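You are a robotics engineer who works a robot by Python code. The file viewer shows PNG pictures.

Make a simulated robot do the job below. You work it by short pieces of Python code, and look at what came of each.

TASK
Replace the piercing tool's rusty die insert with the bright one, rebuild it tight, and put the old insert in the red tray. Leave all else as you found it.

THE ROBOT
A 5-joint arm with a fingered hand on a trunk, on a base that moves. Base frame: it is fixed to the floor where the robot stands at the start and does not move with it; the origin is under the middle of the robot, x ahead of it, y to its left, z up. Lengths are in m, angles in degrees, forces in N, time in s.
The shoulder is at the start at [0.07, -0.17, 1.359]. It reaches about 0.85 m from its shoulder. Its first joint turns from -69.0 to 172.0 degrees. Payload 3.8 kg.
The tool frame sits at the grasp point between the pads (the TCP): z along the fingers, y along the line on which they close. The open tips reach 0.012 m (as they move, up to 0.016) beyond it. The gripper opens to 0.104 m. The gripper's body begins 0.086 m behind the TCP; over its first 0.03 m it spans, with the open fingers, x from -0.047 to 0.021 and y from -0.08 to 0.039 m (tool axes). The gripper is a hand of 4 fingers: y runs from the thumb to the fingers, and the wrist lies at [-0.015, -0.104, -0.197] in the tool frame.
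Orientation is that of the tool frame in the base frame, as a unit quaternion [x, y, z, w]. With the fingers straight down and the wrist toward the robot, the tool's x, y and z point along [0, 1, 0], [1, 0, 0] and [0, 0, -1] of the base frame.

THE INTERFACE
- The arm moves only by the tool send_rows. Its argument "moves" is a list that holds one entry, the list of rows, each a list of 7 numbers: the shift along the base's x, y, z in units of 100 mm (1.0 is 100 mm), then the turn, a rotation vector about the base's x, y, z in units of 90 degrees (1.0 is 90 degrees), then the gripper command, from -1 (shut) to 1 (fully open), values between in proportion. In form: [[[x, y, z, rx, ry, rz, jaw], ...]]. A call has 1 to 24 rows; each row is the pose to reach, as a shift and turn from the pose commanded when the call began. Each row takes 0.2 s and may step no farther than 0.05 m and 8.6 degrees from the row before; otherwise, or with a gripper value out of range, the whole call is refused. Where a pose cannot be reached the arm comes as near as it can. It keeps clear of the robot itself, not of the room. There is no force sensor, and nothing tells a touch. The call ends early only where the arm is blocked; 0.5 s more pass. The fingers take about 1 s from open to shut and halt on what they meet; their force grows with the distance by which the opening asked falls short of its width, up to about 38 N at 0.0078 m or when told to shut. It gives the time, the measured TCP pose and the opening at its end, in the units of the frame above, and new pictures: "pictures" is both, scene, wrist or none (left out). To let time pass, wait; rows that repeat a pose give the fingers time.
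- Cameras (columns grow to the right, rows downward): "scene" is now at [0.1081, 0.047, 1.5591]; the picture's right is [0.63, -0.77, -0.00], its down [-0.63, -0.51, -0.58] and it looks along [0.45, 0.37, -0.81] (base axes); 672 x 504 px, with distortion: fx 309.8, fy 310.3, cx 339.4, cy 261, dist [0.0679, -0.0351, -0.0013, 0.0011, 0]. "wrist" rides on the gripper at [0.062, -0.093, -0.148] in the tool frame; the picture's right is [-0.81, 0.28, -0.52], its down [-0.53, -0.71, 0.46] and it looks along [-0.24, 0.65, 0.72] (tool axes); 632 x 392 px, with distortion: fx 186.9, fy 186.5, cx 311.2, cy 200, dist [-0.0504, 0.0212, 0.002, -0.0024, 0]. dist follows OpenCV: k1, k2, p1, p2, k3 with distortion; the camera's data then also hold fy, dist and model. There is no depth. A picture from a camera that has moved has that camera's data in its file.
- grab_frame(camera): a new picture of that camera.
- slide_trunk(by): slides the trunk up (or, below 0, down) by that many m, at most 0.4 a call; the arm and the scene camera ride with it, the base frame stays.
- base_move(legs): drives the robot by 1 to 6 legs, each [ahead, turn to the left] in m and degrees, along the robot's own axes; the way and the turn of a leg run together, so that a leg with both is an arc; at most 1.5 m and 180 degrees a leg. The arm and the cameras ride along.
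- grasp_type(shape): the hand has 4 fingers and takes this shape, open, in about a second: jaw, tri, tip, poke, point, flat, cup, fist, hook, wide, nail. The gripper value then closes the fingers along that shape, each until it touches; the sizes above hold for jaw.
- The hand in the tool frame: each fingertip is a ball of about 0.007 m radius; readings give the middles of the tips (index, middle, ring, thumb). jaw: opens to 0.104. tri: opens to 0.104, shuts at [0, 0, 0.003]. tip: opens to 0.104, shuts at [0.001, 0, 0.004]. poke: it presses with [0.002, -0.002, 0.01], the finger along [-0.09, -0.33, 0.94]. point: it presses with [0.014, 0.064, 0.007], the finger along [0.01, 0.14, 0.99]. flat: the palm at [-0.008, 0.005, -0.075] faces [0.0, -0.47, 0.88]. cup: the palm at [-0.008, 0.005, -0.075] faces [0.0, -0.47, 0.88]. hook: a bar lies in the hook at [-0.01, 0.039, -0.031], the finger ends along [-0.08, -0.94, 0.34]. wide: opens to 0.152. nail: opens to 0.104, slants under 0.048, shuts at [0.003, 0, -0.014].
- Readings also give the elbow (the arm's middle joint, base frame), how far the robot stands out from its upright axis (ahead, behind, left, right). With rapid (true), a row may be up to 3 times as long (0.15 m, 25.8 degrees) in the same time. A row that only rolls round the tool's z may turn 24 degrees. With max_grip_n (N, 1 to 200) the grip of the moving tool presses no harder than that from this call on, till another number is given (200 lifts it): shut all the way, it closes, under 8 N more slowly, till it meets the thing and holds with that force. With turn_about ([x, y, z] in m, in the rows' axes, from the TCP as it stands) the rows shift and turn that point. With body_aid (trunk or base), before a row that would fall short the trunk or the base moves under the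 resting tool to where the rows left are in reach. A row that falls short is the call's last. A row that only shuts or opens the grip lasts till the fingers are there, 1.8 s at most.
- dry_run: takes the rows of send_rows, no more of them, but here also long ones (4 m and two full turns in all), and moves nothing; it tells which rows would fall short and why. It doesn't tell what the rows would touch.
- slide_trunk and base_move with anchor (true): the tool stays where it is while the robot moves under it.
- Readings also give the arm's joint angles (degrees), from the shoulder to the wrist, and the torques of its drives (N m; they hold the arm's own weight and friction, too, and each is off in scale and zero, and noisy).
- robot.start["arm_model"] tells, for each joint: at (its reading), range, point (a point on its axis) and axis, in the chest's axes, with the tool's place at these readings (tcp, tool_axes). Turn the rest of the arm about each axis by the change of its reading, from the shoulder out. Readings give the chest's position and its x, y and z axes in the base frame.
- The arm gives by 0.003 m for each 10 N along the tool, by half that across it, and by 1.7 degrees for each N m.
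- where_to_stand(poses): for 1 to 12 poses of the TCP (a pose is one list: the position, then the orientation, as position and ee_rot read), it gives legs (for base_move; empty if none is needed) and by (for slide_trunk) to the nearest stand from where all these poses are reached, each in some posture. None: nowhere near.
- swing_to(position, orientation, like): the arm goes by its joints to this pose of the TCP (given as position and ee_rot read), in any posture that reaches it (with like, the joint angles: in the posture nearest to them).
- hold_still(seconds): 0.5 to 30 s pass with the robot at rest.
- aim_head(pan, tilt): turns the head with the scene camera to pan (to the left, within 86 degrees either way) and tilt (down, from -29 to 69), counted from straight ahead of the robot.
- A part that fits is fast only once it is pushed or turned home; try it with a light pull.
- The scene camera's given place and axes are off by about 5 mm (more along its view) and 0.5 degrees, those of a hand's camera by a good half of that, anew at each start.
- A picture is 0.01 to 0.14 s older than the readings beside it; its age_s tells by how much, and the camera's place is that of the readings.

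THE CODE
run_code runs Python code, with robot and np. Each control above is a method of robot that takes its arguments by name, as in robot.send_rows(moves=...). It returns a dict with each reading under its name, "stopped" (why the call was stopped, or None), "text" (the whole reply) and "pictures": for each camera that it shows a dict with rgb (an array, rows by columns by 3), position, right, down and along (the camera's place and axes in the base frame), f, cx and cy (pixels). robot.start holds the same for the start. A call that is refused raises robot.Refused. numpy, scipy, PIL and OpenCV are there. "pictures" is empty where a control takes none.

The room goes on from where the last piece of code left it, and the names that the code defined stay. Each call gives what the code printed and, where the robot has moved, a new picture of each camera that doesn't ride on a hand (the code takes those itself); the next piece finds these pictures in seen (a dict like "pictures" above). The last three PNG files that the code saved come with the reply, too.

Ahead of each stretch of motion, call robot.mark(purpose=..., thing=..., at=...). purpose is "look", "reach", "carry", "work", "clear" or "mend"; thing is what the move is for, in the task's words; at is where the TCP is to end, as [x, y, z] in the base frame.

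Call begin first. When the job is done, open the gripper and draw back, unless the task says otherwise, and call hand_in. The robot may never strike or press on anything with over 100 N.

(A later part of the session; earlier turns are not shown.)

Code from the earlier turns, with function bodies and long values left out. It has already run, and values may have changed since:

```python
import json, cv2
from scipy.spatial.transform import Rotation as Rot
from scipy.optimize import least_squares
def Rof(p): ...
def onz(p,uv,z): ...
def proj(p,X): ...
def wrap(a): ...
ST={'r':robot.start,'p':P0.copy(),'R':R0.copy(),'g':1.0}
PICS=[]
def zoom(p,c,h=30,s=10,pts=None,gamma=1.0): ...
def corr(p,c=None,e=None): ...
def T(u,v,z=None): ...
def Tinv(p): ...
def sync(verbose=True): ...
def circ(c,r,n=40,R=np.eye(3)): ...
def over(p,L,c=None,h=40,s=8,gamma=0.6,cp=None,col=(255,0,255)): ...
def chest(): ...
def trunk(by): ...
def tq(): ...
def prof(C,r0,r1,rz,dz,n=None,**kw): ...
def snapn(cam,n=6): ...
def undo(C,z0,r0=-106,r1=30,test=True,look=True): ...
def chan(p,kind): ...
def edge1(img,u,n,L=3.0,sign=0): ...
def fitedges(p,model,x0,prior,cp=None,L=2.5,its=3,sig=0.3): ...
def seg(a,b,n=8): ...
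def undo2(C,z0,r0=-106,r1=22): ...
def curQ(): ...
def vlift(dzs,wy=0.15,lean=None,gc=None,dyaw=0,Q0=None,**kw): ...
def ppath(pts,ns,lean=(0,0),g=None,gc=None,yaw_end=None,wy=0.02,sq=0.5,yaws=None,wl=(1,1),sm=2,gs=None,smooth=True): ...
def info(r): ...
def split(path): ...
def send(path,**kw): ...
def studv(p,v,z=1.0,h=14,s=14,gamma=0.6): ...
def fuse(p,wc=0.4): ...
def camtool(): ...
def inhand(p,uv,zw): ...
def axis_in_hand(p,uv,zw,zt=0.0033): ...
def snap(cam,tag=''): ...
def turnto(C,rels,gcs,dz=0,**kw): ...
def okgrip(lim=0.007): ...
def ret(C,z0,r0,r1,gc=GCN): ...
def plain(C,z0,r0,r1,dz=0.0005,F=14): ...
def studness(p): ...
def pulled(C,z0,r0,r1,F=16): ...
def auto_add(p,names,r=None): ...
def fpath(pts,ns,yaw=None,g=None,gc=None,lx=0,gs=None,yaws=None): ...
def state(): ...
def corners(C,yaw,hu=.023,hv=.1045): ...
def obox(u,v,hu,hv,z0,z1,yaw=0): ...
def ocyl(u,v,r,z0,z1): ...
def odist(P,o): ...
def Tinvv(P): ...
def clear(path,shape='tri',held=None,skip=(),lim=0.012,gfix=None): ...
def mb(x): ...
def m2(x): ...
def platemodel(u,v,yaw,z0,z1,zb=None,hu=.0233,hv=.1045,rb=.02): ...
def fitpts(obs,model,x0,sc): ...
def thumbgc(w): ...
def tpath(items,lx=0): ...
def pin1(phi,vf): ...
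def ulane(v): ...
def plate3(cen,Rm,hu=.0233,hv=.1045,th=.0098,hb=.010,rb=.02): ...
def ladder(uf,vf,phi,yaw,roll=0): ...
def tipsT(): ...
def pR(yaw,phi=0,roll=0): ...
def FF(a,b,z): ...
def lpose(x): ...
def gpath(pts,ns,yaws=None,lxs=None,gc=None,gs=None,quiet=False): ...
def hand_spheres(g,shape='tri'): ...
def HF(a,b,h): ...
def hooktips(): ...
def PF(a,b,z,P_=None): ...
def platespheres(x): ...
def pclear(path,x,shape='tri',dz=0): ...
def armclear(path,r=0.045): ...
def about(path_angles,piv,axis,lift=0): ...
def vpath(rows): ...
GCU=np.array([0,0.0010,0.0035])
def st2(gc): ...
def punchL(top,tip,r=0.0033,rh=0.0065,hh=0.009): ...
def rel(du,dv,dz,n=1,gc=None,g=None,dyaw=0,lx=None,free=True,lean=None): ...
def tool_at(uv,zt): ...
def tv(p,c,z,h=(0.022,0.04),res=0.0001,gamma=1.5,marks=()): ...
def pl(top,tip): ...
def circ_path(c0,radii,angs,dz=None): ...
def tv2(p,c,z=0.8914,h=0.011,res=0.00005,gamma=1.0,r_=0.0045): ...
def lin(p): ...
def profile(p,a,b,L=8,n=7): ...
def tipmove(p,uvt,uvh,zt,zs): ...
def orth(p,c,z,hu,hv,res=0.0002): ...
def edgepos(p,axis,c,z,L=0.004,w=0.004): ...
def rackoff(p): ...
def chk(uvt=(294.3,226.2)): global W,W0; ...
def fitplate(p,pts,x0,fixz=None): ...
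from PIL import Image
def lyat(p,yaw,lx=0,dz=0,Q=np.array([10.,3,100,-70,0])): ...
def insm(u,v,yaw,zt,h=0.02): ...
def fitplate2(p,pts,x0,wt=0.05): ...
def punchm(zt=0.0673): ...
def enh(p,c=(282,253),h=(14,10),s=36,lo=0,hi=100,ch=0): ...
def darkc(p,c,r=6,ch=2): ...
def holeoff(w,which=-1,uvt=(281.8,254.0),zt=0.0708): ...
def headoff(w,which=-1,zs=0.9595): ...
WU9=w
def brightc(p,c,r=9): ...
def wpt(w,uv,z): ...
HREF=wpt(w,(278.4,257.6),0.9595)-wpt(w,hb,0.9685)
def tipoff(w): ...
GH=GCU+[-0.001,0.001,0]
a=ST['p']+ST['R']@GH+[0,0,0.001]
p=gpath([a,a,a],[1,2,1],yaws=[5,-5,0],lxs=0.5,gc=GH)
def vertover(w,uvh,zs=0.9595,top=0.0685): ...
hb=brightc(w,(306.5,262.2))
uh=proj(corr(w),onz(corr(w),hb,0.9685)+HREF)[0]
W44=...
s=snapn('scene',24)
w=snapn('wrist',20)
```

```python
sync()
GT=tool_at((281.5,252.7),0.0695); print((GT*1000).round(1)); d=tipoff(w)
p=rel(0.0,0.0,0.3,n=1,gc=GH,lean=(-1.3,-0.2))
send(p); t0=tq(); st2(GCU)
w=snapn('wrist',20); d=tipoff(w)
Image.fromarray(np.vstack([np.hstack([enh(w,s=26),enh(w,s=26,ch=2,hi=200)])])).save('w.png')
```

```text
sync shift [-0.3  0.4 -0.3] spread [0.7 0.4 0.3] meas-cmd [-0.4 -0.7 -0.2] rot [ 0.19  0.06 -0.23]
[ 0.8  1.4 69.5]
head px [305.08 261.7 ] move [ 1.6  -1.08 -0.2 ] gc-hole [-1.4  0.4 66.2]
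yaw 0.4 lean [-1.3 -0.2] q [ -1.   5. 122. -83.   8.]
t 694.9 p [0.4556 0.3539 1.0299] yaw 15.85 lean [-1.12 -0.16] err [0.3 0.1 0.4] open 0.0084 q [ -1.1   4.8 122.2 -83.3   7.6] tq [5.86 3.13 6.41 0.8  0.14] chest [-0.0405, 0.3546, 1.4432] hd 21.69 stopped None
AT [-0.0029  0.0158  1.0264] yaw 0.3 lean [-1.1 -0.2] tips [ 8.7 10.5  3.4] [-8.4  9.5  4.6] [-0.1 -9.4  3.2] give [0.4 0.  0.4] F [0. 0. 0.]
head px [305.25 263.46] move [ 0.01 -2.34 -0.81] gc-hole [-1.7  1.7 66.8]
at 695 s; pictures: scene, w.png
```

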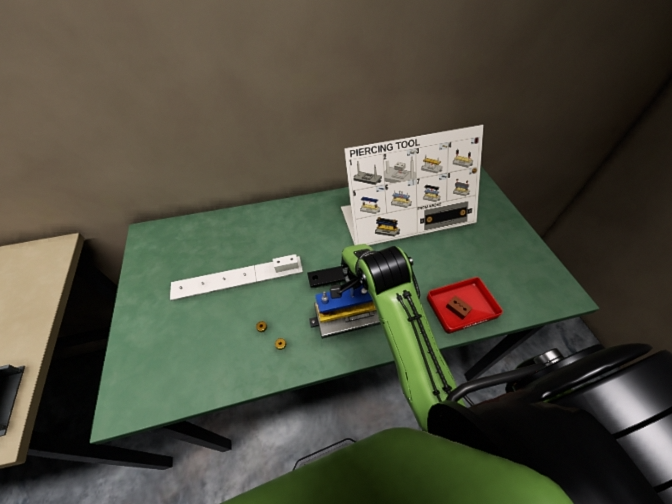

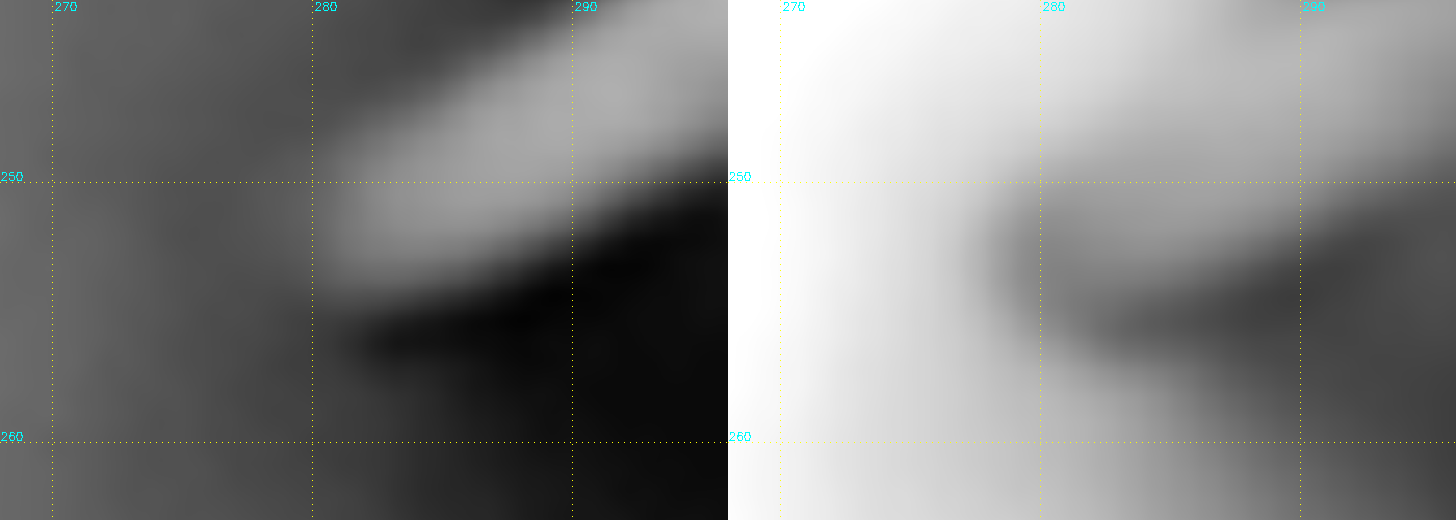

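```python
from scipy.ndimage import map_coordinates, gaussian_filter
def headfit(w,c0,angs=np.radians(np.arange(10,200,8))):
    a=w['rgb'][...,0].astype('f4'); cp=corr(w); c=np.array(c0,float)
    for it in range(4):
        X=onz(cp,c,0.9685); E=proj(cp,circ(X,0.0072,n=73))-c; ang=np.arctan2(E[:,1],E[:,0]); A=[];b=[]
        for th in angs:
            i=np.argmin(np.abs(wrap(np.degrees(ang-th)))); r0=np.hypot(*E[i]); dvec=E[i]/r0; rs=np.linspace(r0-3,r0+3,61)
            v=map_coordinates(a,[c[1]+rs*dvec[1],c[0]+rs*dvec[0]],order=3); g=-np.gradient(v); g=np.clip(g-0.4*g.max(),0,None); re=(g*rs).sum()/g.sum()
            A.append([*dvec,1]); b.append(re-r0)
        A=np.array(A);b=np.array(b); k=np.linalg.lstsq(A[:,:2],b-HB[0],rcond=None)[0]; c=c+k
    return c,np.linalg.lstsq(A,b,rcond=None)[0]
HB=[0.]
c9,k=headfit(WU9,(300.3,266.9),np.radians(np.arange(0,360,8))); HB[0]=k[2]; print(c9,k)
c9,k=headfit(WU9,(300.3,266.9)); print(c9,k)
HREF2=wpt(WU9,(278.4,257.6),0.9595)-wpt(WU9,c9,0.9685); print((Tinv(HREF2+T(0,0,0))*1000).round(1))
def holepx(w):
    c,k=headfit(w,proj(corr(w),T(-0.0005,-0.0148,0.9685))[0]); return proj(corr(w),onz(corr(w),c,0.9685)+HREF2)[0]
def tipoff(w,uvt=None,zt=0.0695):
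    P,R=w['tcp']; uh=holepx(w); h=wpt(w,uh,0.9595); g=GT if uvt is None else tool_at(uvt,zt)
    d=(Tinv(h)-Tinv(P+R@g))*1000; print('hole px',uh.round(2),'move',d.round(2),'gc-hole',((Tinv(P+R@GCU)-Tinv(h))*1000).round(1)); return d
for p_ in [q for q in PICS[-22:] if q['cam']=='wrist']: tipoff(p_)
```

```text
[300.5611 266.7036] [-0.0004  0.0004 -0.0828]
[300.4119 266.6116] [ 0.0529 -0.2604  0.1274]
[ 0.4 29.8 -9. ]
hole px [268.64 234.28] move [-0.36 31.74 34.53] gc-hole [ -0.3 -31.8  31.5]
code325:8: RuntimeWarning: invalid value encountered in scalar divide
  v=map_coordinates(a,[c[1]+rs*dvec[1],c[0]+rs*dvec[0]],order=3); g=-np.gradient(v); g=np.clip(g-0.4*g.max(),0,None); re=(g*rs).sum()/g.sum()
Traceback (most recent call last):
  File "code325", line 21, in <module>
    for p_ in [q for q in PICS[-22:] if q['cam']=='wrist']: tipoff(p_)
                                                            ~~~~~~^^^^
  File "code325", line 19, in tipoff
    P,R=w['tcp']; uh=holepx(w); h=wpt(w,uh,0.9595); g=GT if uvt is None else tool_at(uvt,zt)
                     ~~~~~~^^^
  File "code325", line 17, in holepx
    c,k=headfit(w,proj(corr(w),T(-0.0005,-0.0148,0.9685))[0]); return proj(corr(w),onz(corr(w),c,0.9685)+HREF2)[0]
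        ~~~~~~~^^^^^^^^^^^^^^^^^^^^^^^^^^^^^^^^^^^^^^^^^^^^^^
  File "code325", line 10, in headfit
    A=np.array(A);b=np.array(b); k=np.linalg.lstsq(A[:,:2],b-HB[0],rcond=None)[0]; c=c+k
                                   ~~~~~~~~~~~~~~~^^^^^^^^^^^^^^^^^^^^^^^^^^^^
numpy.linalg.LinAlgError: SVD did not converge in Linear Least Squares
at 695 s; pictures: none, as the robot has not moved
```

```python
for p_ in [q for q in PICS if q['cam']=='wrist' and q['i']>=WU9['i']]: print(p_['i'],end=' '); tipoff(p_)
d=tipoff(w,(281.4,252.7))
```

```text
305 hole px [278.41 257.57] move [ -2.26  -2.26 -12.36] gc-hole [ 0.2  1.5 78.3]
306 hole px [281.22 255.29] move [-0.93 -2.44 -5.07] gc-hole [-1.   1.5 71. ]
307 hole px [283.14 254.24] move [-1.21 -2.46  1.03] gc-hole [-1.   1.6 64.9]
308 hole px [281.93 252.49] move [-0.03 -0.06  1.21] gc-hole [-2.  -0.6 64.8]
309 hole px [280.13 253.68] move [ 0.36 -0.37 -5.35] gc-hole [-2.2 -0.3 71.3]
311 hole px [281.9  252.36] move [ 2.52 -1.7  -4.8 ] gc-hole [-0.9  1.5 70.8]
312 hole px [282.11 252.34] move [ 2.23 -1.61 -3.65] gc-hole [-0.6  1.4 69.6]
313 hole px [282.76 252.92] move [ 1.65 -2.46 -2.8 ] gc-hole [ 0.1  2.1 68.8]
314 hole px [283.76 252.43] move [ 0.94 -1.98  2.03] gc-hole [ 0.8  1.6 64. ]
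315 hole px [283.43 252.81] move [-0.27 -1.42  3.25] gc-hole [ 0.3  0.9 62.8]
316 hole px [283.18 251.16] move [ 1.96 -0.62  2.1 ] gc-hole [-1.6  0.3 63.9]
317 hole px [284.07 251.16] move [ 2.11 -1.44  3.03] gc-hole [-2.2  0.7 63. ]
318 hole px [284.06 251.16] move [ 2.09 -1.43  3.03] gc-hole [-2.2  0.7 63. ]
320 hole px [282.96 250.82] move [ 3.18 -0.86 -0.18] gc-hole [-3.   0.2 66.2]
321 hole px [282.78 253.28] move [ 0.54 -2.1  -0.83] gc-hole [-2.2  1.5 66.8]
hole px [282.78 253.28] move [ 0.6  -2.22 -0.83] gc-hole [-2.2  1.5 66.8]
at 695 s; pictures: none, as the robot has not moved
```

```python
GT=tool_at((281.4,252.7),0.0695)
p=rel(0.3,-0.2,0.3,n=1,gc=GH,lean=(-1.5,-1.8))
send(p); t0=tq(); st2(GCU)
w=snapn('wrist',20); d=tipoff(w)
Image.fromarray(np.vstack([np.hstack([enh(w,s=26),enh(w,s=26,ch=2,hi=200)])])).save('w.png')
```

```text
yaw 2.7 lean [-1.5 -1.8] q [ -1.   5. 122. -83.   5.]
t 695.5 p [0.4546 0.3525 1.0295] yaw 18.26 lean [-1.64 -2.07] err [-0.9 -1.2 -0.2] open 0.0084 q [ -1.2   4.7 122.3 -82.7   4.4] tq [6.16 1.78 5.5  0.72 0.02] chest [-0.0408, 0.3545, 1.4432] hd 21.69 stopped None
AT [-0.0042  0.0146  1.026 ] yaw 2.8 lean [-1.6 -2.1] tips [ 8.7 10.5  3.4] [-8.4  9.5  4.6] [-0.1 -9.4  3.2] give [-1.2 -0.9 -0.2] F [0. 0. 0.]
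hole px [280.28 252.55] move [-0.32  1.22 -0.65] gc-hole [-2.   0.1 66.6]
at 695 s; pictures: scene, w.png
```

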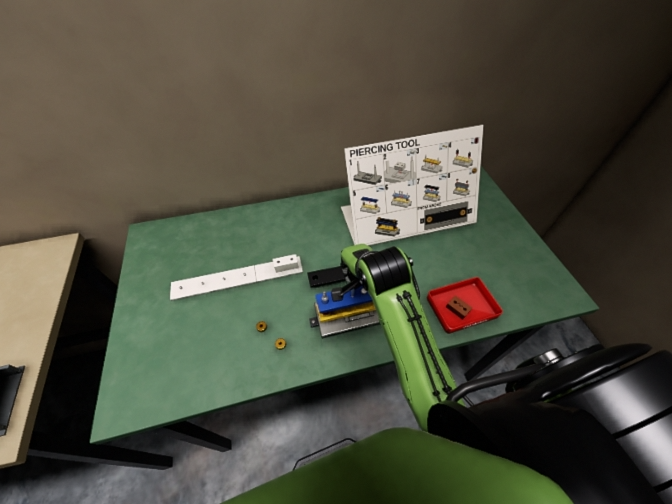

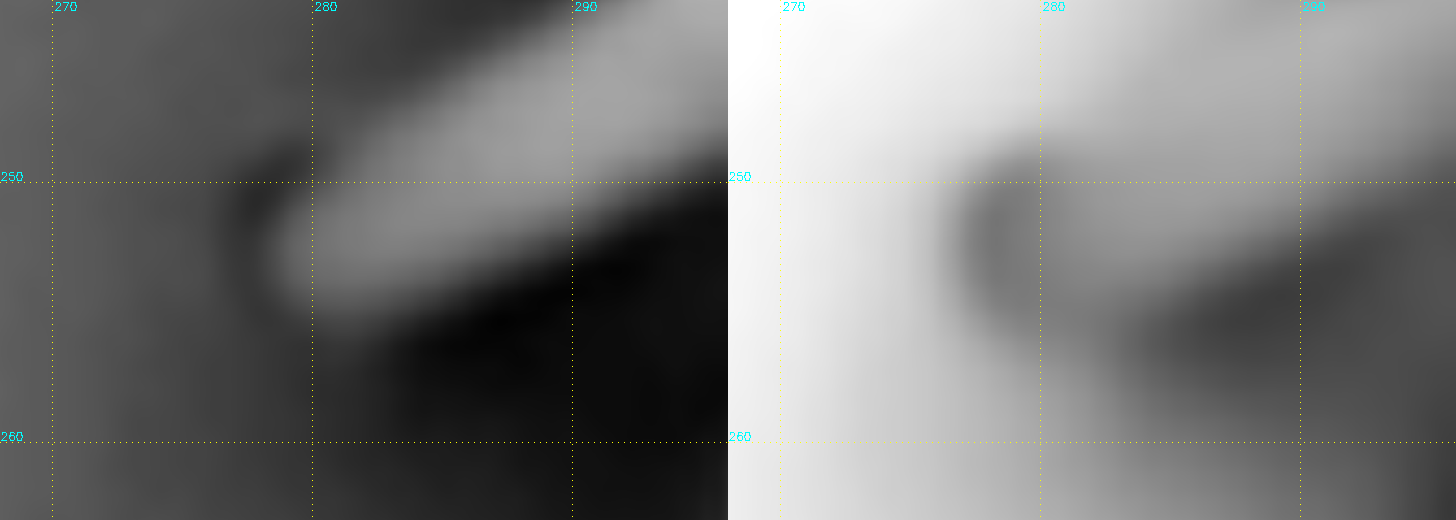

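```python
p=rel(0.1,0.6,0,n=1,gc=GH)
send(p); t0=tq(); st2(GCU)
w=snapn('wrist',20); d=tipoff(w)
Image.fromarray(np.vstack([np.hstack([enh(w,s=26),enh(w,s=26,ch=2,hi=200)])])).save('w.png')
```

```text
yaw 2.8 lean [-1.5 -1.8] q [ -1.   5. 122. -83.   4.]
t 695.8 p [0.4554 0.3544 1.0306] yaw 18.42 lean [-1.5  -1.88] err [-0.1  0.1  0.9] open 0.0084 q [ -1.2   4.5 122.3 -82.8   4.3] tq [5.33 2.12 6.62 0.88 0.09] chest [-0.0407, 0.3545, 1.4432] hd 21.69 stopped None
AT [-0.0029  0.0162  1.0271] yaw 2.9 lean [-1.5 -1.9] tips [ 8.7 10.5  3.4] [-8.4  9.5  4.6] [-0.1 -9.4  3.2] give [-0.   0.1  0.9] F [0. 0. 0.]
hole px [281.46 252.53] move [ 0.69 -0.26 -0.94] gc-hole [-2.8  1.4 66.9]
at 696 s; pictures: scene, w.png
```

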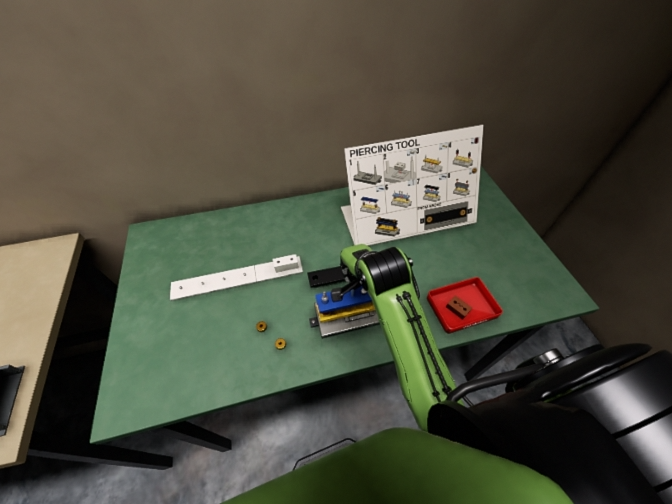

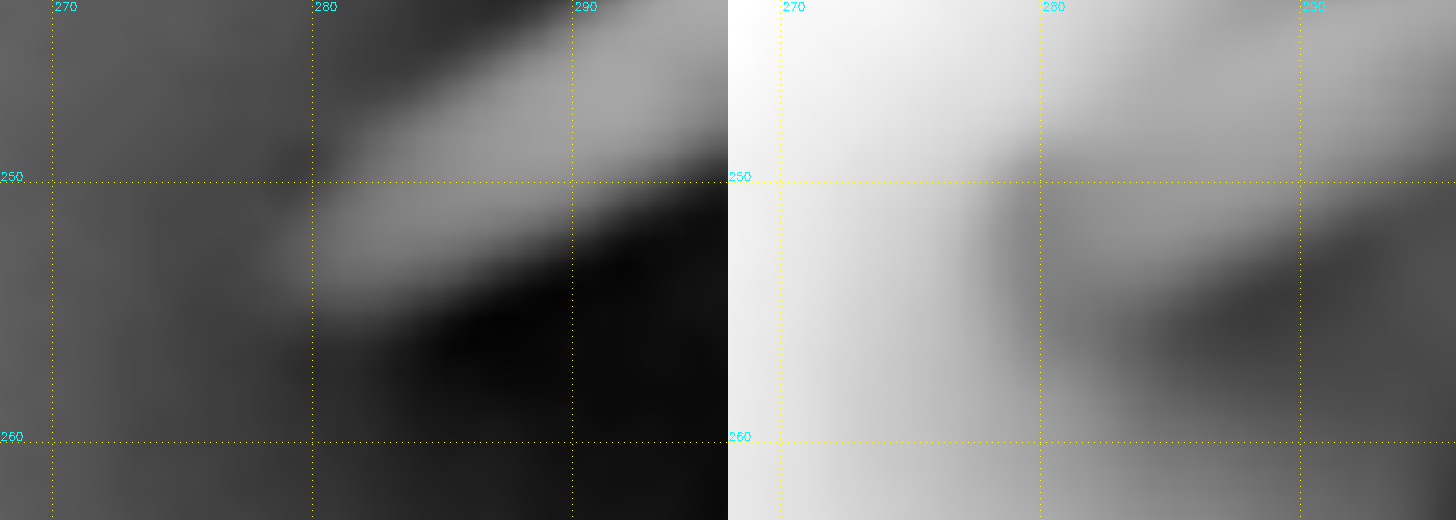

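```python
robot.mark(purpose="carry",thing="punch",at=list(map(float,T(-0.0015,0.0155,0.966))))
trunk(-0.005); st2(GCU)
w=snapn('wrist',16); d=tipoff(w)
Image.fromarray(np.hstack([enh(w,s=26),zoom(w,(298,246),(28,20),13,gamma=0.7)])).save('w.png')
```

```text
t 696.5 p [0.4549 0.355  1.0271] yaw 18.51 lean [-1.75 -1.85] err [-0.6  0.7  2.4] open 0.0085 q [ -1.1   4.4 122.4 -82.9   4.2] tq [5.07 2.95 4.9  0.57 0.09] chest [-0.042, 0.3539, 1.4388] hd 21.69 stopped None
AT [-0.0032  0.017   1.0236] yaw 3.0 lean [-1.8 -1.8] tips [8.8 8.9 3. ] [-9.3 10.   2.6] [-0.1 -9.4  3.2] give [-0.4  0.8  2.4] F [ 2.2 -0.7 -4.4]
hole px [283.03 252.54] move [ 0.04 -1.02  2.7 ] gc-hole [-2.5  2.1 63.3]
at 696 s; pictures: scene, w.png
```

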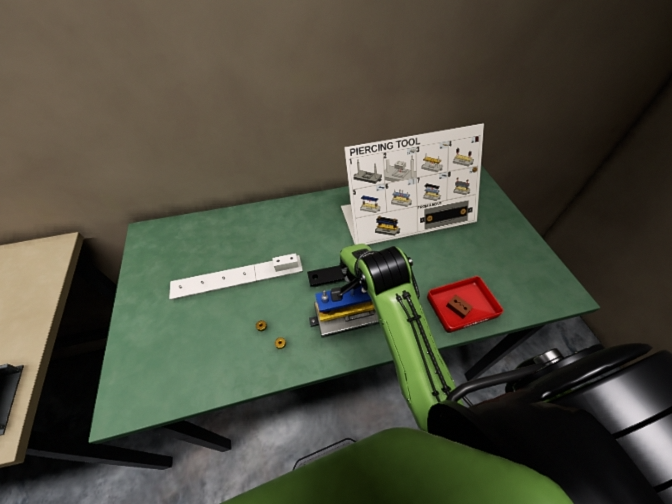

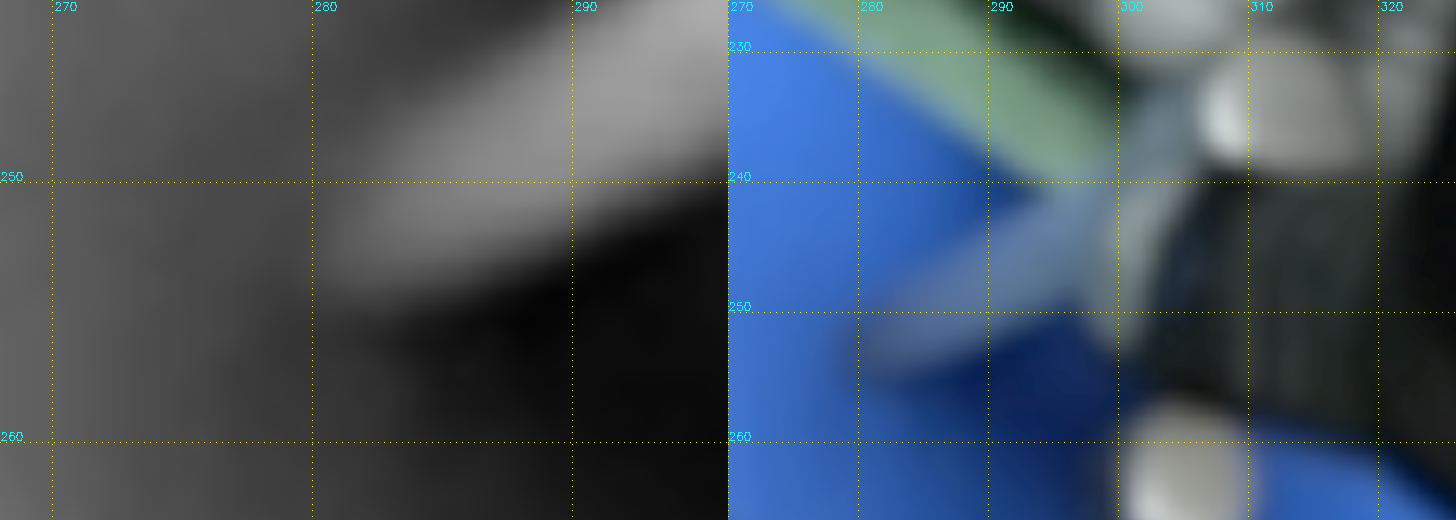

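```python
robot.mark(purpose="mend",thing="punch",at=list(map(float,T(-0.003,0.0155,1.022))))
p=rel(0.4,-1.4,0.7,n=1,gc=GH)
send(p); st2(GCU)
w=snapn('wrist',16); d=tipoff(w)
Image.fromarray(np.hstack([enh(w,s=26),zoom(w,(298,246),(28,20),13,gamma=0.7)])).save('w.png')
```

```text
yaw 2.5 lean [-1.5 -1.8] q [ -1.   5. 122. -83.   5.]
t 696.8 p [0.4553 0.3544 1.026 ] yaw 18.42 lean [-1.66 -1.91] err [-0.9  1.4  0.6] open 0.0085 q [ -1.1   4.6 122.3 -82.9   4.3] tq [5.15 2.77 4.91 0.32 0.12] chest [-0.0416, 0.3539, 1.4391] hd 21.69 stopped None
AT [-0.003   0.0163  1.0225] yaw 2.9 lean [-1.7 -1.9] tips [8.8 8.9 3. ] [-9.3 10.   2.6] [-0.1 -9.4  3.2] give [-0.5  1.6  0.6] F [ 0.8 -0.5 -4. ]
hole px [281.9  252.38] move [-0.72  0.49  2.99] gc-hole [-1.6  0.7 63. ]
at 697 s; pictures: scene, w.png
```

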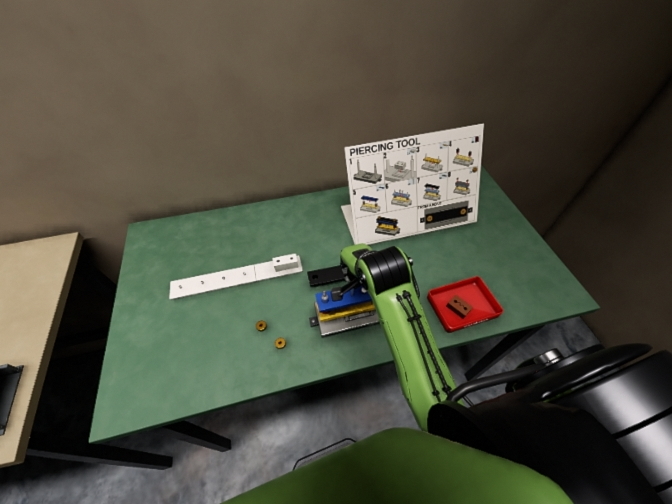

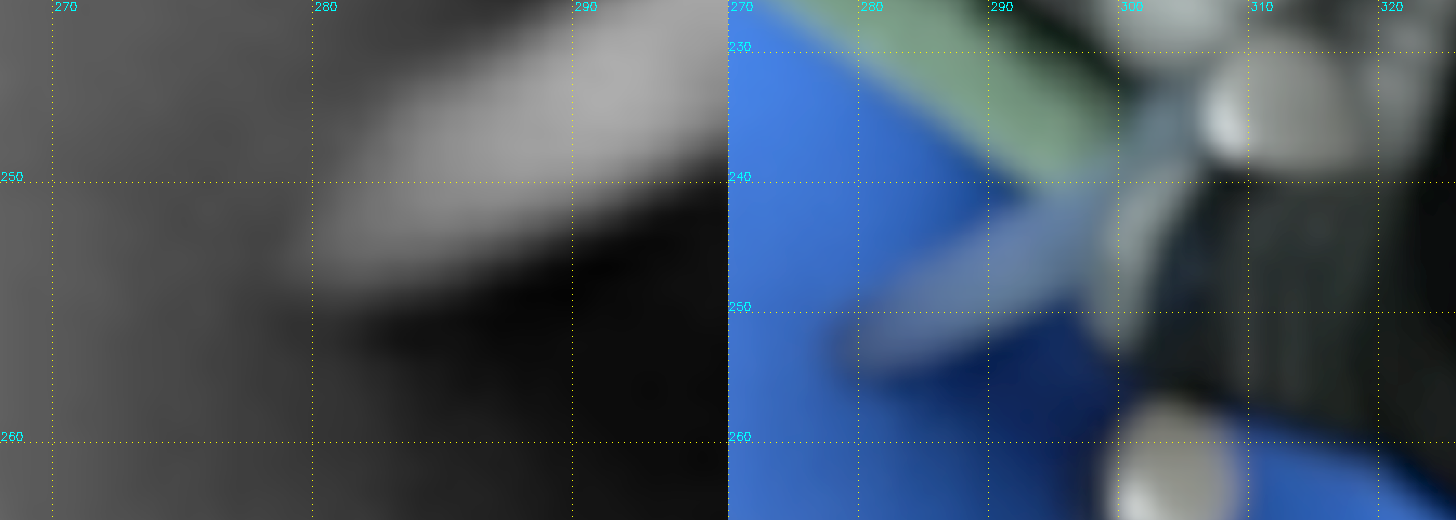

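```python
trunk(0.003); st2(GCU)
GT=tool_at((281.4,252.7),0.0686)
w=snapn('wrist',20); d=tipoff(w)
Image.fromarray(np.vstack([np.hstack([enh(w,s=26),enh(w,s=26,ch=2,hi=200)])])).save('w.png')
```

```text
t 697.6 p [0.4555 0.3541 1.0281] yaw 18.26 lean [-1.5  -1.88] err [-0.7  1.1 -0.3] open 0.0084 q [ -0.9   4.7 122.6 -83.4   4.3] tq [5.55 2.7  6.15 0.88 0.15] chest [-0.0412, 0.3541, 1.4392] hd 21.69 stopped None
AT [-0.0029  0.0159  1.0246] yaw 2.8 lean [-1.5 -1.9] tips [ 9.4 10.   3. ] [-9.6 10.5  4.8] [-0.1 -9.4  3.2] give [-0.4  1.2 -0.3] F [ 1.2 -0.  -1.3]
hole px [280.99 252.67] move [-0.21  0.48 -0.1 ] gc-hole [-1.5  0.4 65.2]
at 698 s; pictures: scene, w.png
```

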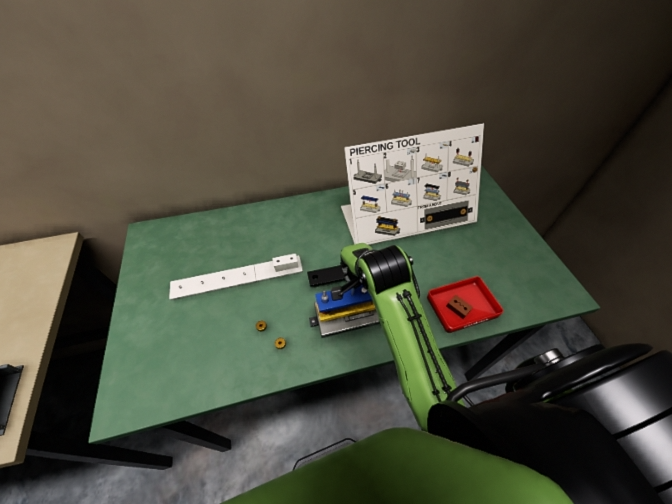

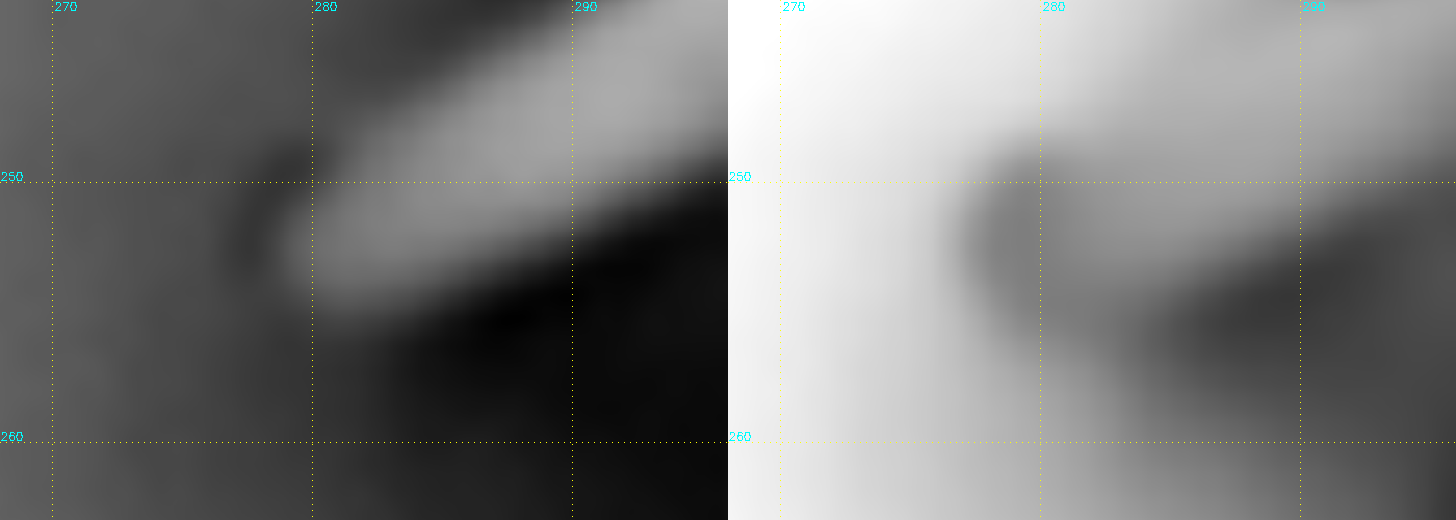

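```python
t0=tq()
trunk(-0.004); st2(GCU)
w=snapn('wrist',16); d=tipoff(w)
Image.fromarray(np.hstack([enh(w,s=26),enh(w,s=26,ch=2,hi=200)])).save('w.png')
```

```text
t 698.1 p [0.4563 0.3533 1.0263] yaw 18.42 lean [-1.73 -2.  ] err [0.1 0.3 1.9] open 0.0084 q [ -1.1   4.7 122.2 -82.7   4.4] tq [4.24 2.66 4.66 0.5  0.11] chest [-0.0417, 0.3541, 1.4393] hd 21.69 stopped None
AT [-0.0023  0.0149  1.0228] yaw 2.9 lean [-1.7 -2. ] tips [9.3 8.5 2.7] [-9.6 10.5  4.8] [ 0.2 -9.4  1.9] give [0.1 0.2 1.9] F [ 0.5 -0.  -4.1]
hole px [281.13 252.56] move [-1.26  1.17  2.55] gc-hole [-0.7 -0.2 62.5]
at 698 s; pictures: scene, w.png
```

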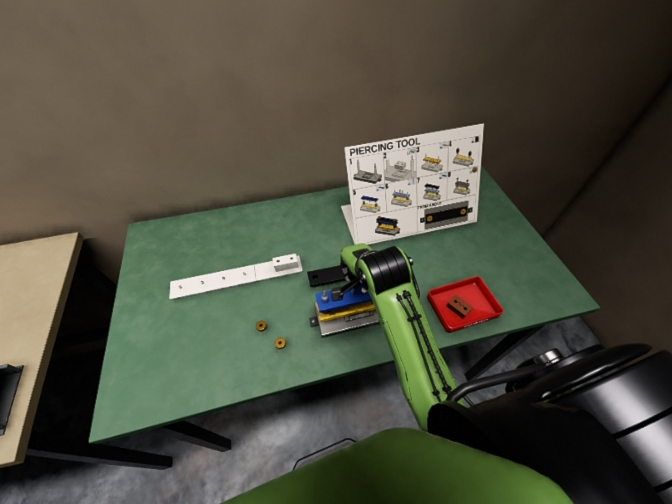

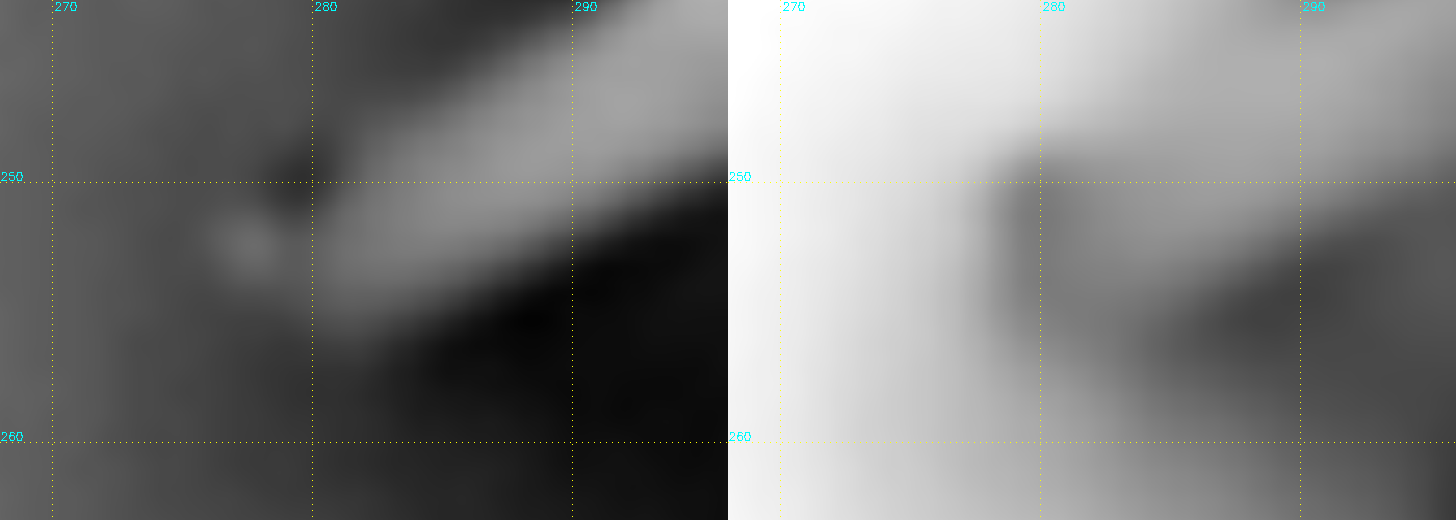

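```python
ZB=0.9600
SAM=[]
for v in np.arange(-0.098,0.1,0.004): SAM.append(((-0.024,v),(-1,0))); SAM.append(((0.024,v),(1,0)))
for u in np.arange(-0.019,0.02,0.003): SAM.append(((u,0.1045),(0,1))); SAM.append(((u,-0.1045),(0,-1)))
SP=np.array([T(p[0],p[1],ZB) for p,n in SAM]); SN=np.array([T(n[0],n[1],0)-T(0,0,0) for p,n in SAM])
def edges(w,cp):
    a=w['rgb'].astype('f4'); f=a[...,2]-0.5*(a[...,0]+a[...,1])*0.6; out=[]
    ds=np.linspace(-0.004,0.004,41)
    for P_,N_ in zip(SP,SN):
        uv=proj(cp,P_+ds[:,None]*N_); v=map_coordinates(f,[uv[:,1],uv[:,0]],order=1); v=gaussian_filter(v,1.5); g=-np.gradient(v); i=g.argmax()
        if g[i]<0.7 or i<6 or i>34 or v[:5].mean()<40: out.append((np.nan,np.nan)); continue
        g2=np.clip(g-0.5*g[i],0,None)*(np.abs(np.arange(41)-i)<9); k=(g2*np.arange(41)).sum()/g2.sum()
        out.append((np.interp(k,np.arange(41),uv[:,0]),np.interp(k,np.arange(41),uv[:,1])))
    return np.array(out)
cp9=corr(WU9); E9=edges(WU9,cp9); ok9=np.isfinite(E9[:,0])
X9=np.array([onz(cp9,e,ZB) if o else [np.nan]*3 for e,o in zip(E9,ok9)]); H9=onz(cp9,(278.4,257.6),ZB)
def reg(w):
    cp0=corr(w); E=edges(w,cp0); ok=ok9&np.isfinite(E[:,0]); o=w['tcp'][0]
    def cam(e):
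        d=dict(cp0); Re=Rot.from_rotvec(e[3:]).as_matrix(); d['position']=o+Re@(cp0['position']-o)+e[:3]; d['right'],d['down'],d['along']=Rof(cp0)@Re.T; return d
    def f(e):
        d=cam(e); X=np.array([onz(d,u,ZB) for u in E[ok]]); return np.r_[((X-X9[ok])*SN[ok]).sum(1)/1.5e-4,e[:3]/0.001,e[3:]/0.003]
    s=least_squares(f,np.zeros(6),loss='soft_l1',x_scale=[.001]*3+[.003]*3); d=cam(s.x)
    return proj(d,H9)[0],d['position'][2]-cp9['position'][2],ok.sum(),np.median(np.abs(s.fun[:-6]))*0.15,d
im=cv2.resize(WU9['rgb'],None,fx=3,fy=3,interpolation=cv2.INTER_CUBIC)
for e in E9[ok9]: cv2.circle(im,tuple(np.round((e+0.5)*3-0.5).astype(int)),2,(255,0,255),-1)
Image.fromarray(im[500:1000,480:1200]).save('w.png')
for p_ in [q for q in PICS if q['cam']=='wrist' and q['i']>=WU9['i']]:
    uh,dz,n,res,_=reg(p_); print(p_['i'],uh.round(2),'dz %.1f'%(dz*1e3),n,'%.2f'%res,'old',holepx(p_).round(2))
```

```text
305 [278.4 257.6] dz 0.0 114 0.00 old [278.41 257.57]
306 [281.12 255.08] dz -6.2 101 0.15 old [281.22 255.29]
307 [282.99 254.09] dz -13.4 97 0.17 old [283.14 254.24]
308 [281.77 252.32] dz -12.5 95 0.10 old [281.93 252.49]
309 [279.9  253.47] dz -6.9 98 0.15 old [280.13 253.68]
311 [281.68 252.14] dz -1.5 100 0.15 old [281.9  252.36]
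312 [281.84 251.95] dz -3.4 101 0.14 old [282.11 252.34]
313 [282.52 252.6 ] dz -4.3 104 0.13 old [282.76 252.92]
314 [283.39 252.23] dz -7.6 104 0.12 old [283.76 252.43]
315 [283.28 252.57] dz -12.5 98 0.12 old [283.43 252.81]
316 [283.11 251.03] dz -11.6 98 0.14 old [283.18 251.16]
317 [283.9  250.97] dz -12.3 92 0.16 old [284.07 251.16]
318 [283.88 250.95] dz -12.0 92 0.13 old [284.06 251.16]
320 [282.75 250.73] dz -8.7 96 0.15 old [282.96 250.82]
321 [282.51 253.03] dz -11.1 90 0.13 old [282.78 253.28]
322 [280.08 252.12] dz -14.1 80 0.14 old [280.28 252.55]
323 [281.1 252.2] dz -14.1 99 0.13 old [281.46 252.53]
324 [282.74 252.17] dz -16.8 94 0.19 old [283.03 252.54]
325 [281.61 251.93] dz -16.9 90 0.13 old [281.9  252.38]
326 [280.64 252.16] dz -15.1 94 0.14 old [280.99 252.67]
327 [281.05 252.19] dz -17.9 89 0.14 old [281.13 252.56]
at 698 s; pictures: w.png
```

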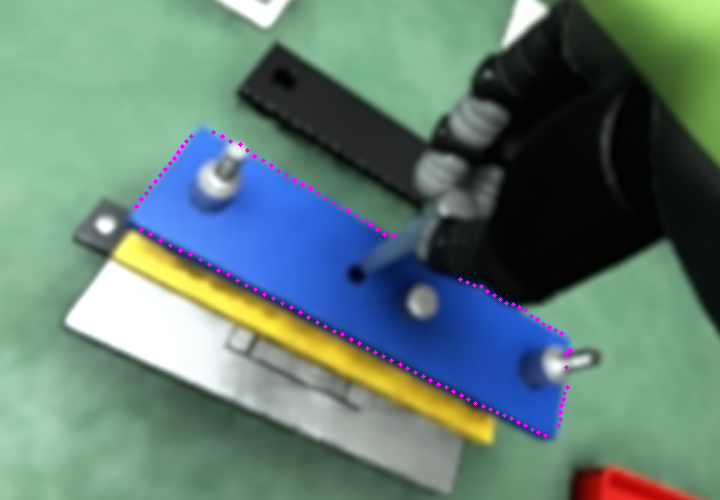

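```python
import inspect
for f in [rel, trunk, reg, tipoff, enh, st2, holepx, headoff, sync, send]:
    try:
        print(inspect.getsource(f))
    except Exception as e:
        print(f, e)
print(GH, GCU, GT)
```

```text
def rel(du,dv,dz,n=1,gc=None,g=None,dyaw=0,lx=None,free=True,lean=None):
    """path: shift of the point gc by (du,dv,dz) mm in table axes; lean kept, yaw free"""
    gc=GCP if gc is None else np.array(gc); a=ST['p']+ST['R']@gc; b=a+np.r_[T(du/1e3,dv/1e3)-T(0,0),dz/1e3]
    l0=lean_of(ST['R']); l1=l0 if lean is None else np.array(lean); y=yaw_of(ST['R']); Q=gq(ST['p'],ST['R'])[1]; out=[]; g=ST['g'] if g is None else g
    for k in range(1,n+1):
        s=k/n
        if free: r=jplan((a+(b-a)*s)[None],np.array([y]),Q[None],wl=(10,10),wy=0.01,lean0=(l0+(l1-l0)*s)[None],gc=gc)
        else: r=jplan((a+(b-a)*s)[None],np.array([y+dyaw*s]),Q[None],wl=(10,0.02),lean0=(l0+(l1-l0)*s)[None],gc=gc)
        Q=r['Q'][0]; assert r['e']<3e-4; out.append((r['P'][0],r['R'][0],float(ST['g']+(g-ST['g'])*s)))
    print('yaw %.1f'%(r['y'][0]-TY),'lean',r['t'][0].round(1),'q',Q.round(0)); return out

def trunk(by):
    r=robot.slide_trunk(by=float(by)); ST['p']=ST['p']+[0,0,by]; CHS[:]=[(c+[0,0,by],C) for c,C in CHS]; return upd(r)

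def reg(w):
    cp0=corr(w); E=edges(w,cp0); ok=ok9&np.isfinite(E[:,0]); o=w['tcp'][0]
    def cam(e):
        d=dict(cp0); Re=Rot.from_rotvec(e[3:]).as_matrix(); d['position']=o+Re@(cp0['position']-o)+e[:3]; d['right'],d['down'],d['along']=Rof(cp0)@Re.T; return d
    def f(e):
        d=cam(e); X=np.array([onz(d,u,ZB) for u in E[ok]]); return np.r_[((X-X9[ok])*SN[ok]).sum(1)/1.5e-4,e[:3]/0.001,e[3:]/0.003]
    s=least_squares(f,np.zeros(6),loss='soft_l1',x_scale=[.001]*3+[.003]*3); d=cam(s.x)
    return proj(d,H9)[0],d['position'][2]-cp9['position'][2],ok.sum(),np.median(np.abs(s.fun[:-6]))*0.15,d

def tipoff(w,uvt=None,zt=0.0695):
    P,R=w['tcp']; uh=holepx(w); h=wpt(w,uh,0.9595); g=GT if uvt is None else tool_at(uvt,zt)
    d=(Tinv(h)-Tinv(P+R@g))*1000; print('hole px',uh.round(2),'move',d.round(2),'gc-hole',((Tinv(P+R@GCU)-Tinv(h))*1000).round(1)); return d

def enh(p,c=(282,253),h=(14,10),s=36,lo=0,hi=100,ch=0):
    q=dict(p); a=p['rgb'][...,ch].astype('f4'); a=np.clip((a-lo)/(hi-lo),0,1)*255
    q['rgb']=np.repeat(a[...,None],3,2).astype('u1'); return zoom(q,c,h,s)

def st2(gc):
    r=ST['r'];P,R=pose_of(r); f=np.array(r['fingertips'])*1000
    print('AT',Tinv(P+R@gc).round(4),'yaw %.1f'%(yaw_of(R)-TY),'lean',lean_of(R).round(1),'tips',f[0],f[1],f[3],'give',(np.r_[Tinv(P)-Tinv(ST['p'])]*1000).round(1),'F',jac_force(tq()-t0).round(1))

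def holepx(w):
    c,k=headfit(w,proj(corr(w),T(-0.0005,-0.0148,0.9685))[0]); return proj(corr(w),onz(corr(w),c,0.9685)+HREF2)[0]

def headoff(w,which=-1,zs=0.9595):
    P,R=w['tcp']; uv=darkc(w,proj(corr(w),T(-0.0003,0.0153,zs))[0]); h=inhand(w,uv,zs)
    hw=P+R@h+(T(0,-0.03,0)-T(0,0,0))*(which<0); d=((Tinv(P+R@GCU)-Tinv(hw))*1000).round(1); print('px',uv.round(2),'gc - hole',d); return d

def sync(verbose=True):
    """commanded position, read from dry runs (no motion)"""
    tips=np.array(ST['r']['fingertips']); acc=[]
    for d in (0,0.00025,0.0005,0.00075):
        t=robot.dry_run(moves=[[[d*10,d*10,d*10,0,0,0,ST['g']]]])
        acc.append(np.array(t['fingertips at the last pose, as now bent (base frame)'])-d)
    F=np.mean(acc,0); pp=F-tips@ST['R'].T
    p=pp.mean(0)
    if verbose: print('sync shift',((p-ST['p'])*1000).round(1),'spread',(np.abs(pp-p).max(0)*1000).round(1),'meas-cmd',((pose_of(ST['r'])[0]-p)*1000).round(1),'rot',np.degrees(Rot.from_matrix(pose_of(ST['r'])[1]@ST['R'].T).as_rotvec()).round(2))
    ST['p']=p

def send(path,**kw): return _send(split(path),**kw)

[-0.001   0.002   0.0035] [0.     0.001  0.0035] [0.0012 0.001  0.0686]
at 698 s; pictures: none, as the robot has not moved
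```

```python
robot.mark(purpose="mend",thing="punch",at=[float(x) for x in T(-0.0005,0.0152,1.027)])
trunk(0.0035); sync(); st2(GCU)
w=snapn('wrist',6)
o=reg(w); print(o[:4])
enh(w,s=36).save('a.png'); enh(w,s=36,ch=2,hi=200).save('b.png'); Image.fromarray(w['rgb'].astype('u1')).resize((1264,784)).save('c.png')
```

```text
t 698.7 p [0.4571 0.3533 1.0276] yaw 18.42 lean [-1.57 -1.98] err [ 0.9  0.3 -0.3] open 0.0084 q [ -0.9   4.7 122.5 -83.3   4.4] tq [6.58 3.14 6.11 0.7  0.11] chest [-0.041, 0.3541, 1.4391] hd 21.69 stopped None
sync shift [-0.4  0.4 -0.1] spread [0.6 0.8 0.5] meas-cmd [ 1.3 -0.2 -0.3] rot [-0.15 -0.12  0.36]
AT [-0.0015  0.0147  1.0241] yaw 2.9 lean [-1.6 -2. ] tips [ 9.7 10.8  2.9] [-9.6 10.5  4.8] [  0.3 -10.1   2.8] give [ 1.2 -0.5 -0.3] F [ 0.1 -1.3  0.7]
(array([280.5371, 252.2155]), np.float64(-0.015767972768309324), np.int64(96), np.float64(0.16240682031097894))
Traceback (most recent call last):
  File "code335", line 5, in <module>
    enh(w,s=36).save('a.png'); enh(w,s=36,ch=2,hi=200).save('b.png'); Image.fromarray(w['rgb'].astype('u1')).resize((1264,784)).save('c.png')
    ^^^^^^^^^^^^^^^^
AttributeError: 'numpy.ndarray' object has no attribute 'save'. Did you mean: 'ravel'?
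at 699 s; pictures: scene
```

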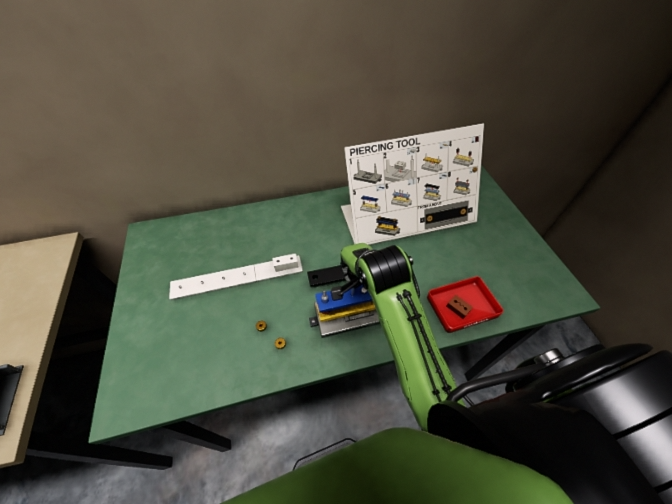

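```python
def sv(a,n): Image.fromarray(np.asarray(a).astype('u1')).save(n)
sv(enh(w,s=36),'a.png'); sv(enh(w,s=36,ch=2,hi=200),'b.png'); sv(zoom(w,(290,240),(80,60),6),'c.png')
```

```text
at 699 s; pictures: a.png, b.png, c.png
```

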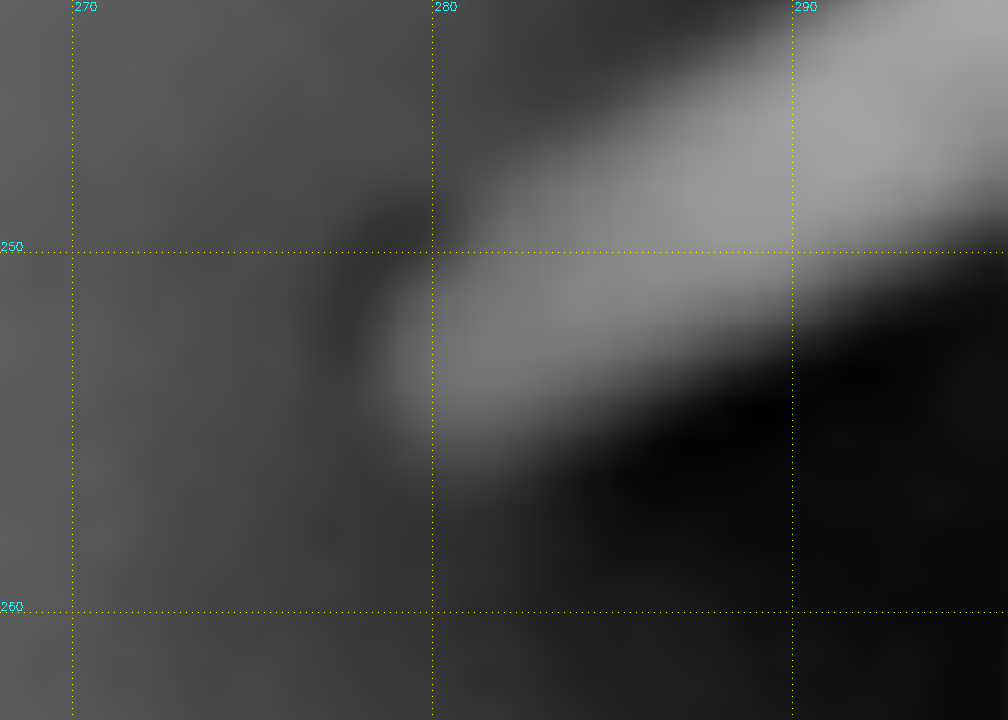

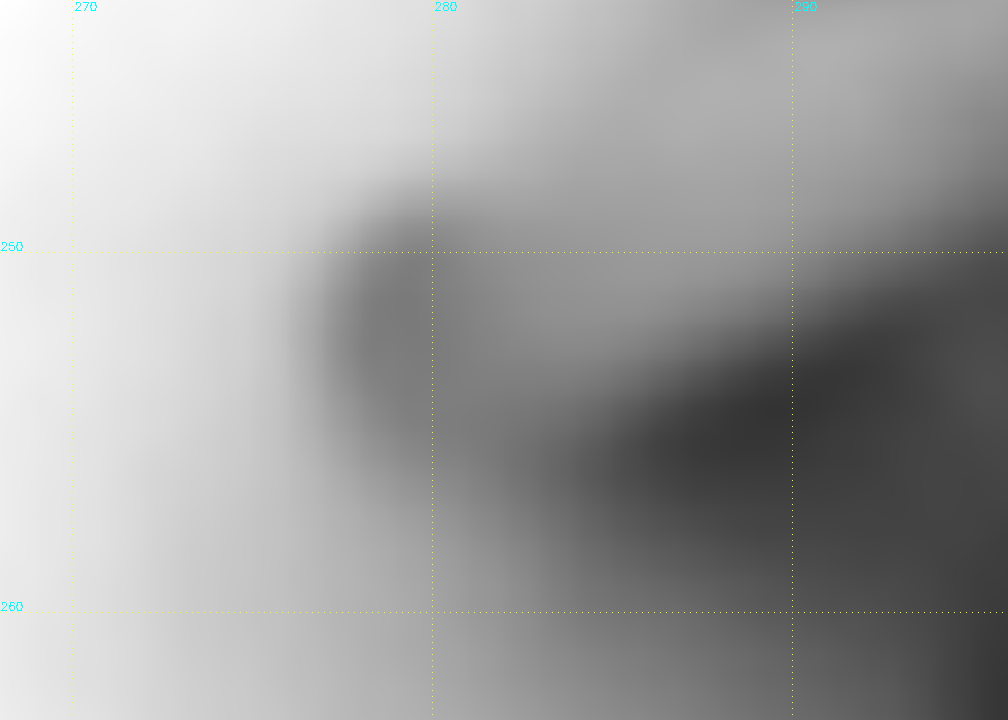

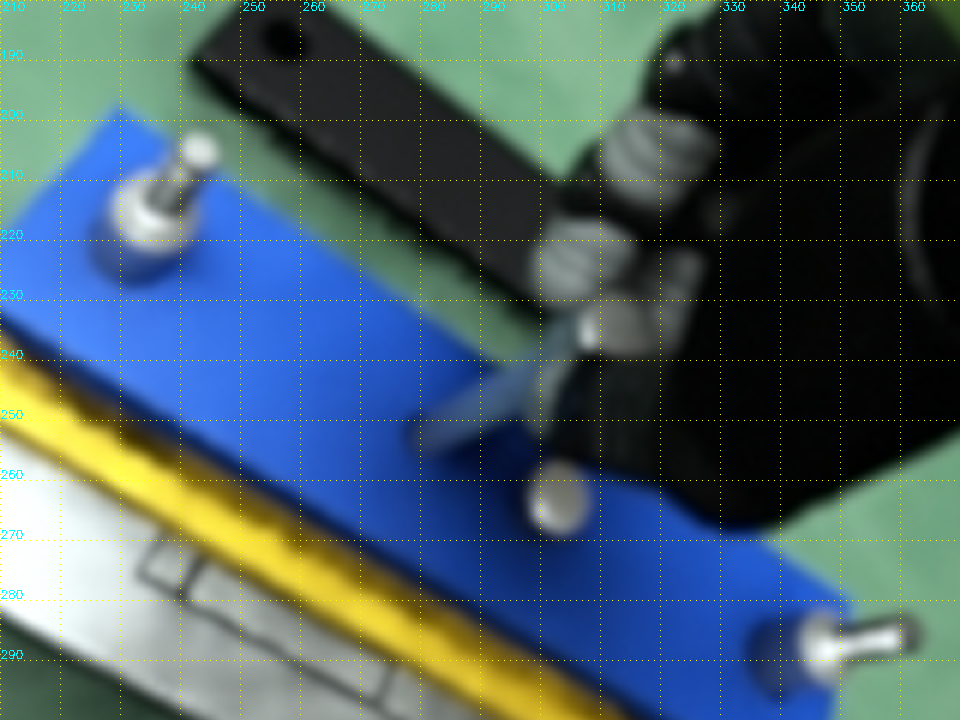

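```python
send(rel(0.3,1.5,2.0,n=1,gc=GH),max_grip_n=7); st2(GCU)
w=snapn('wrist',8)
o=reg(w); print(o[:4])
sv(enh(w,s=36),'a.png'); sv(enh(w,s=36,ch=2,hi=200),'b.png')
```

```text
yaw 2.9 lean [-1.5 -1.8] q [ -1.   4. 122. -83.   4.]
t 699.3 p [0.4563 0.3558 1.0307] yaw 18.51 lean [-1.53 -1.73] err [0.6 0.8 0.8] open 0.0084 q [ -0.7   4.4 122.8 -83.8   4.2] tq [5.96 1.57 6.4  0.64 0.09] chest [-0.0412, 0.3542, 1.4392] hd 21.69 stopped None
AT [-0.0016  0.0174  1.0272] yaw 3.0 lean [-1.5 -1.7] tips [ 9.7 10.8  2.9] [-9.6 10.5  4.8] [  0.3 -10.1   2.8] give [0.8 0.6 0.8] F [-2.1  0.6  1.2]
(array([281.4299, 253.4427]), np.float64(-0.01297782909764189), np.int64(97), np.float64(0.16613074625961463))
at 699 s; pictures: scene, a.png, b.png
```

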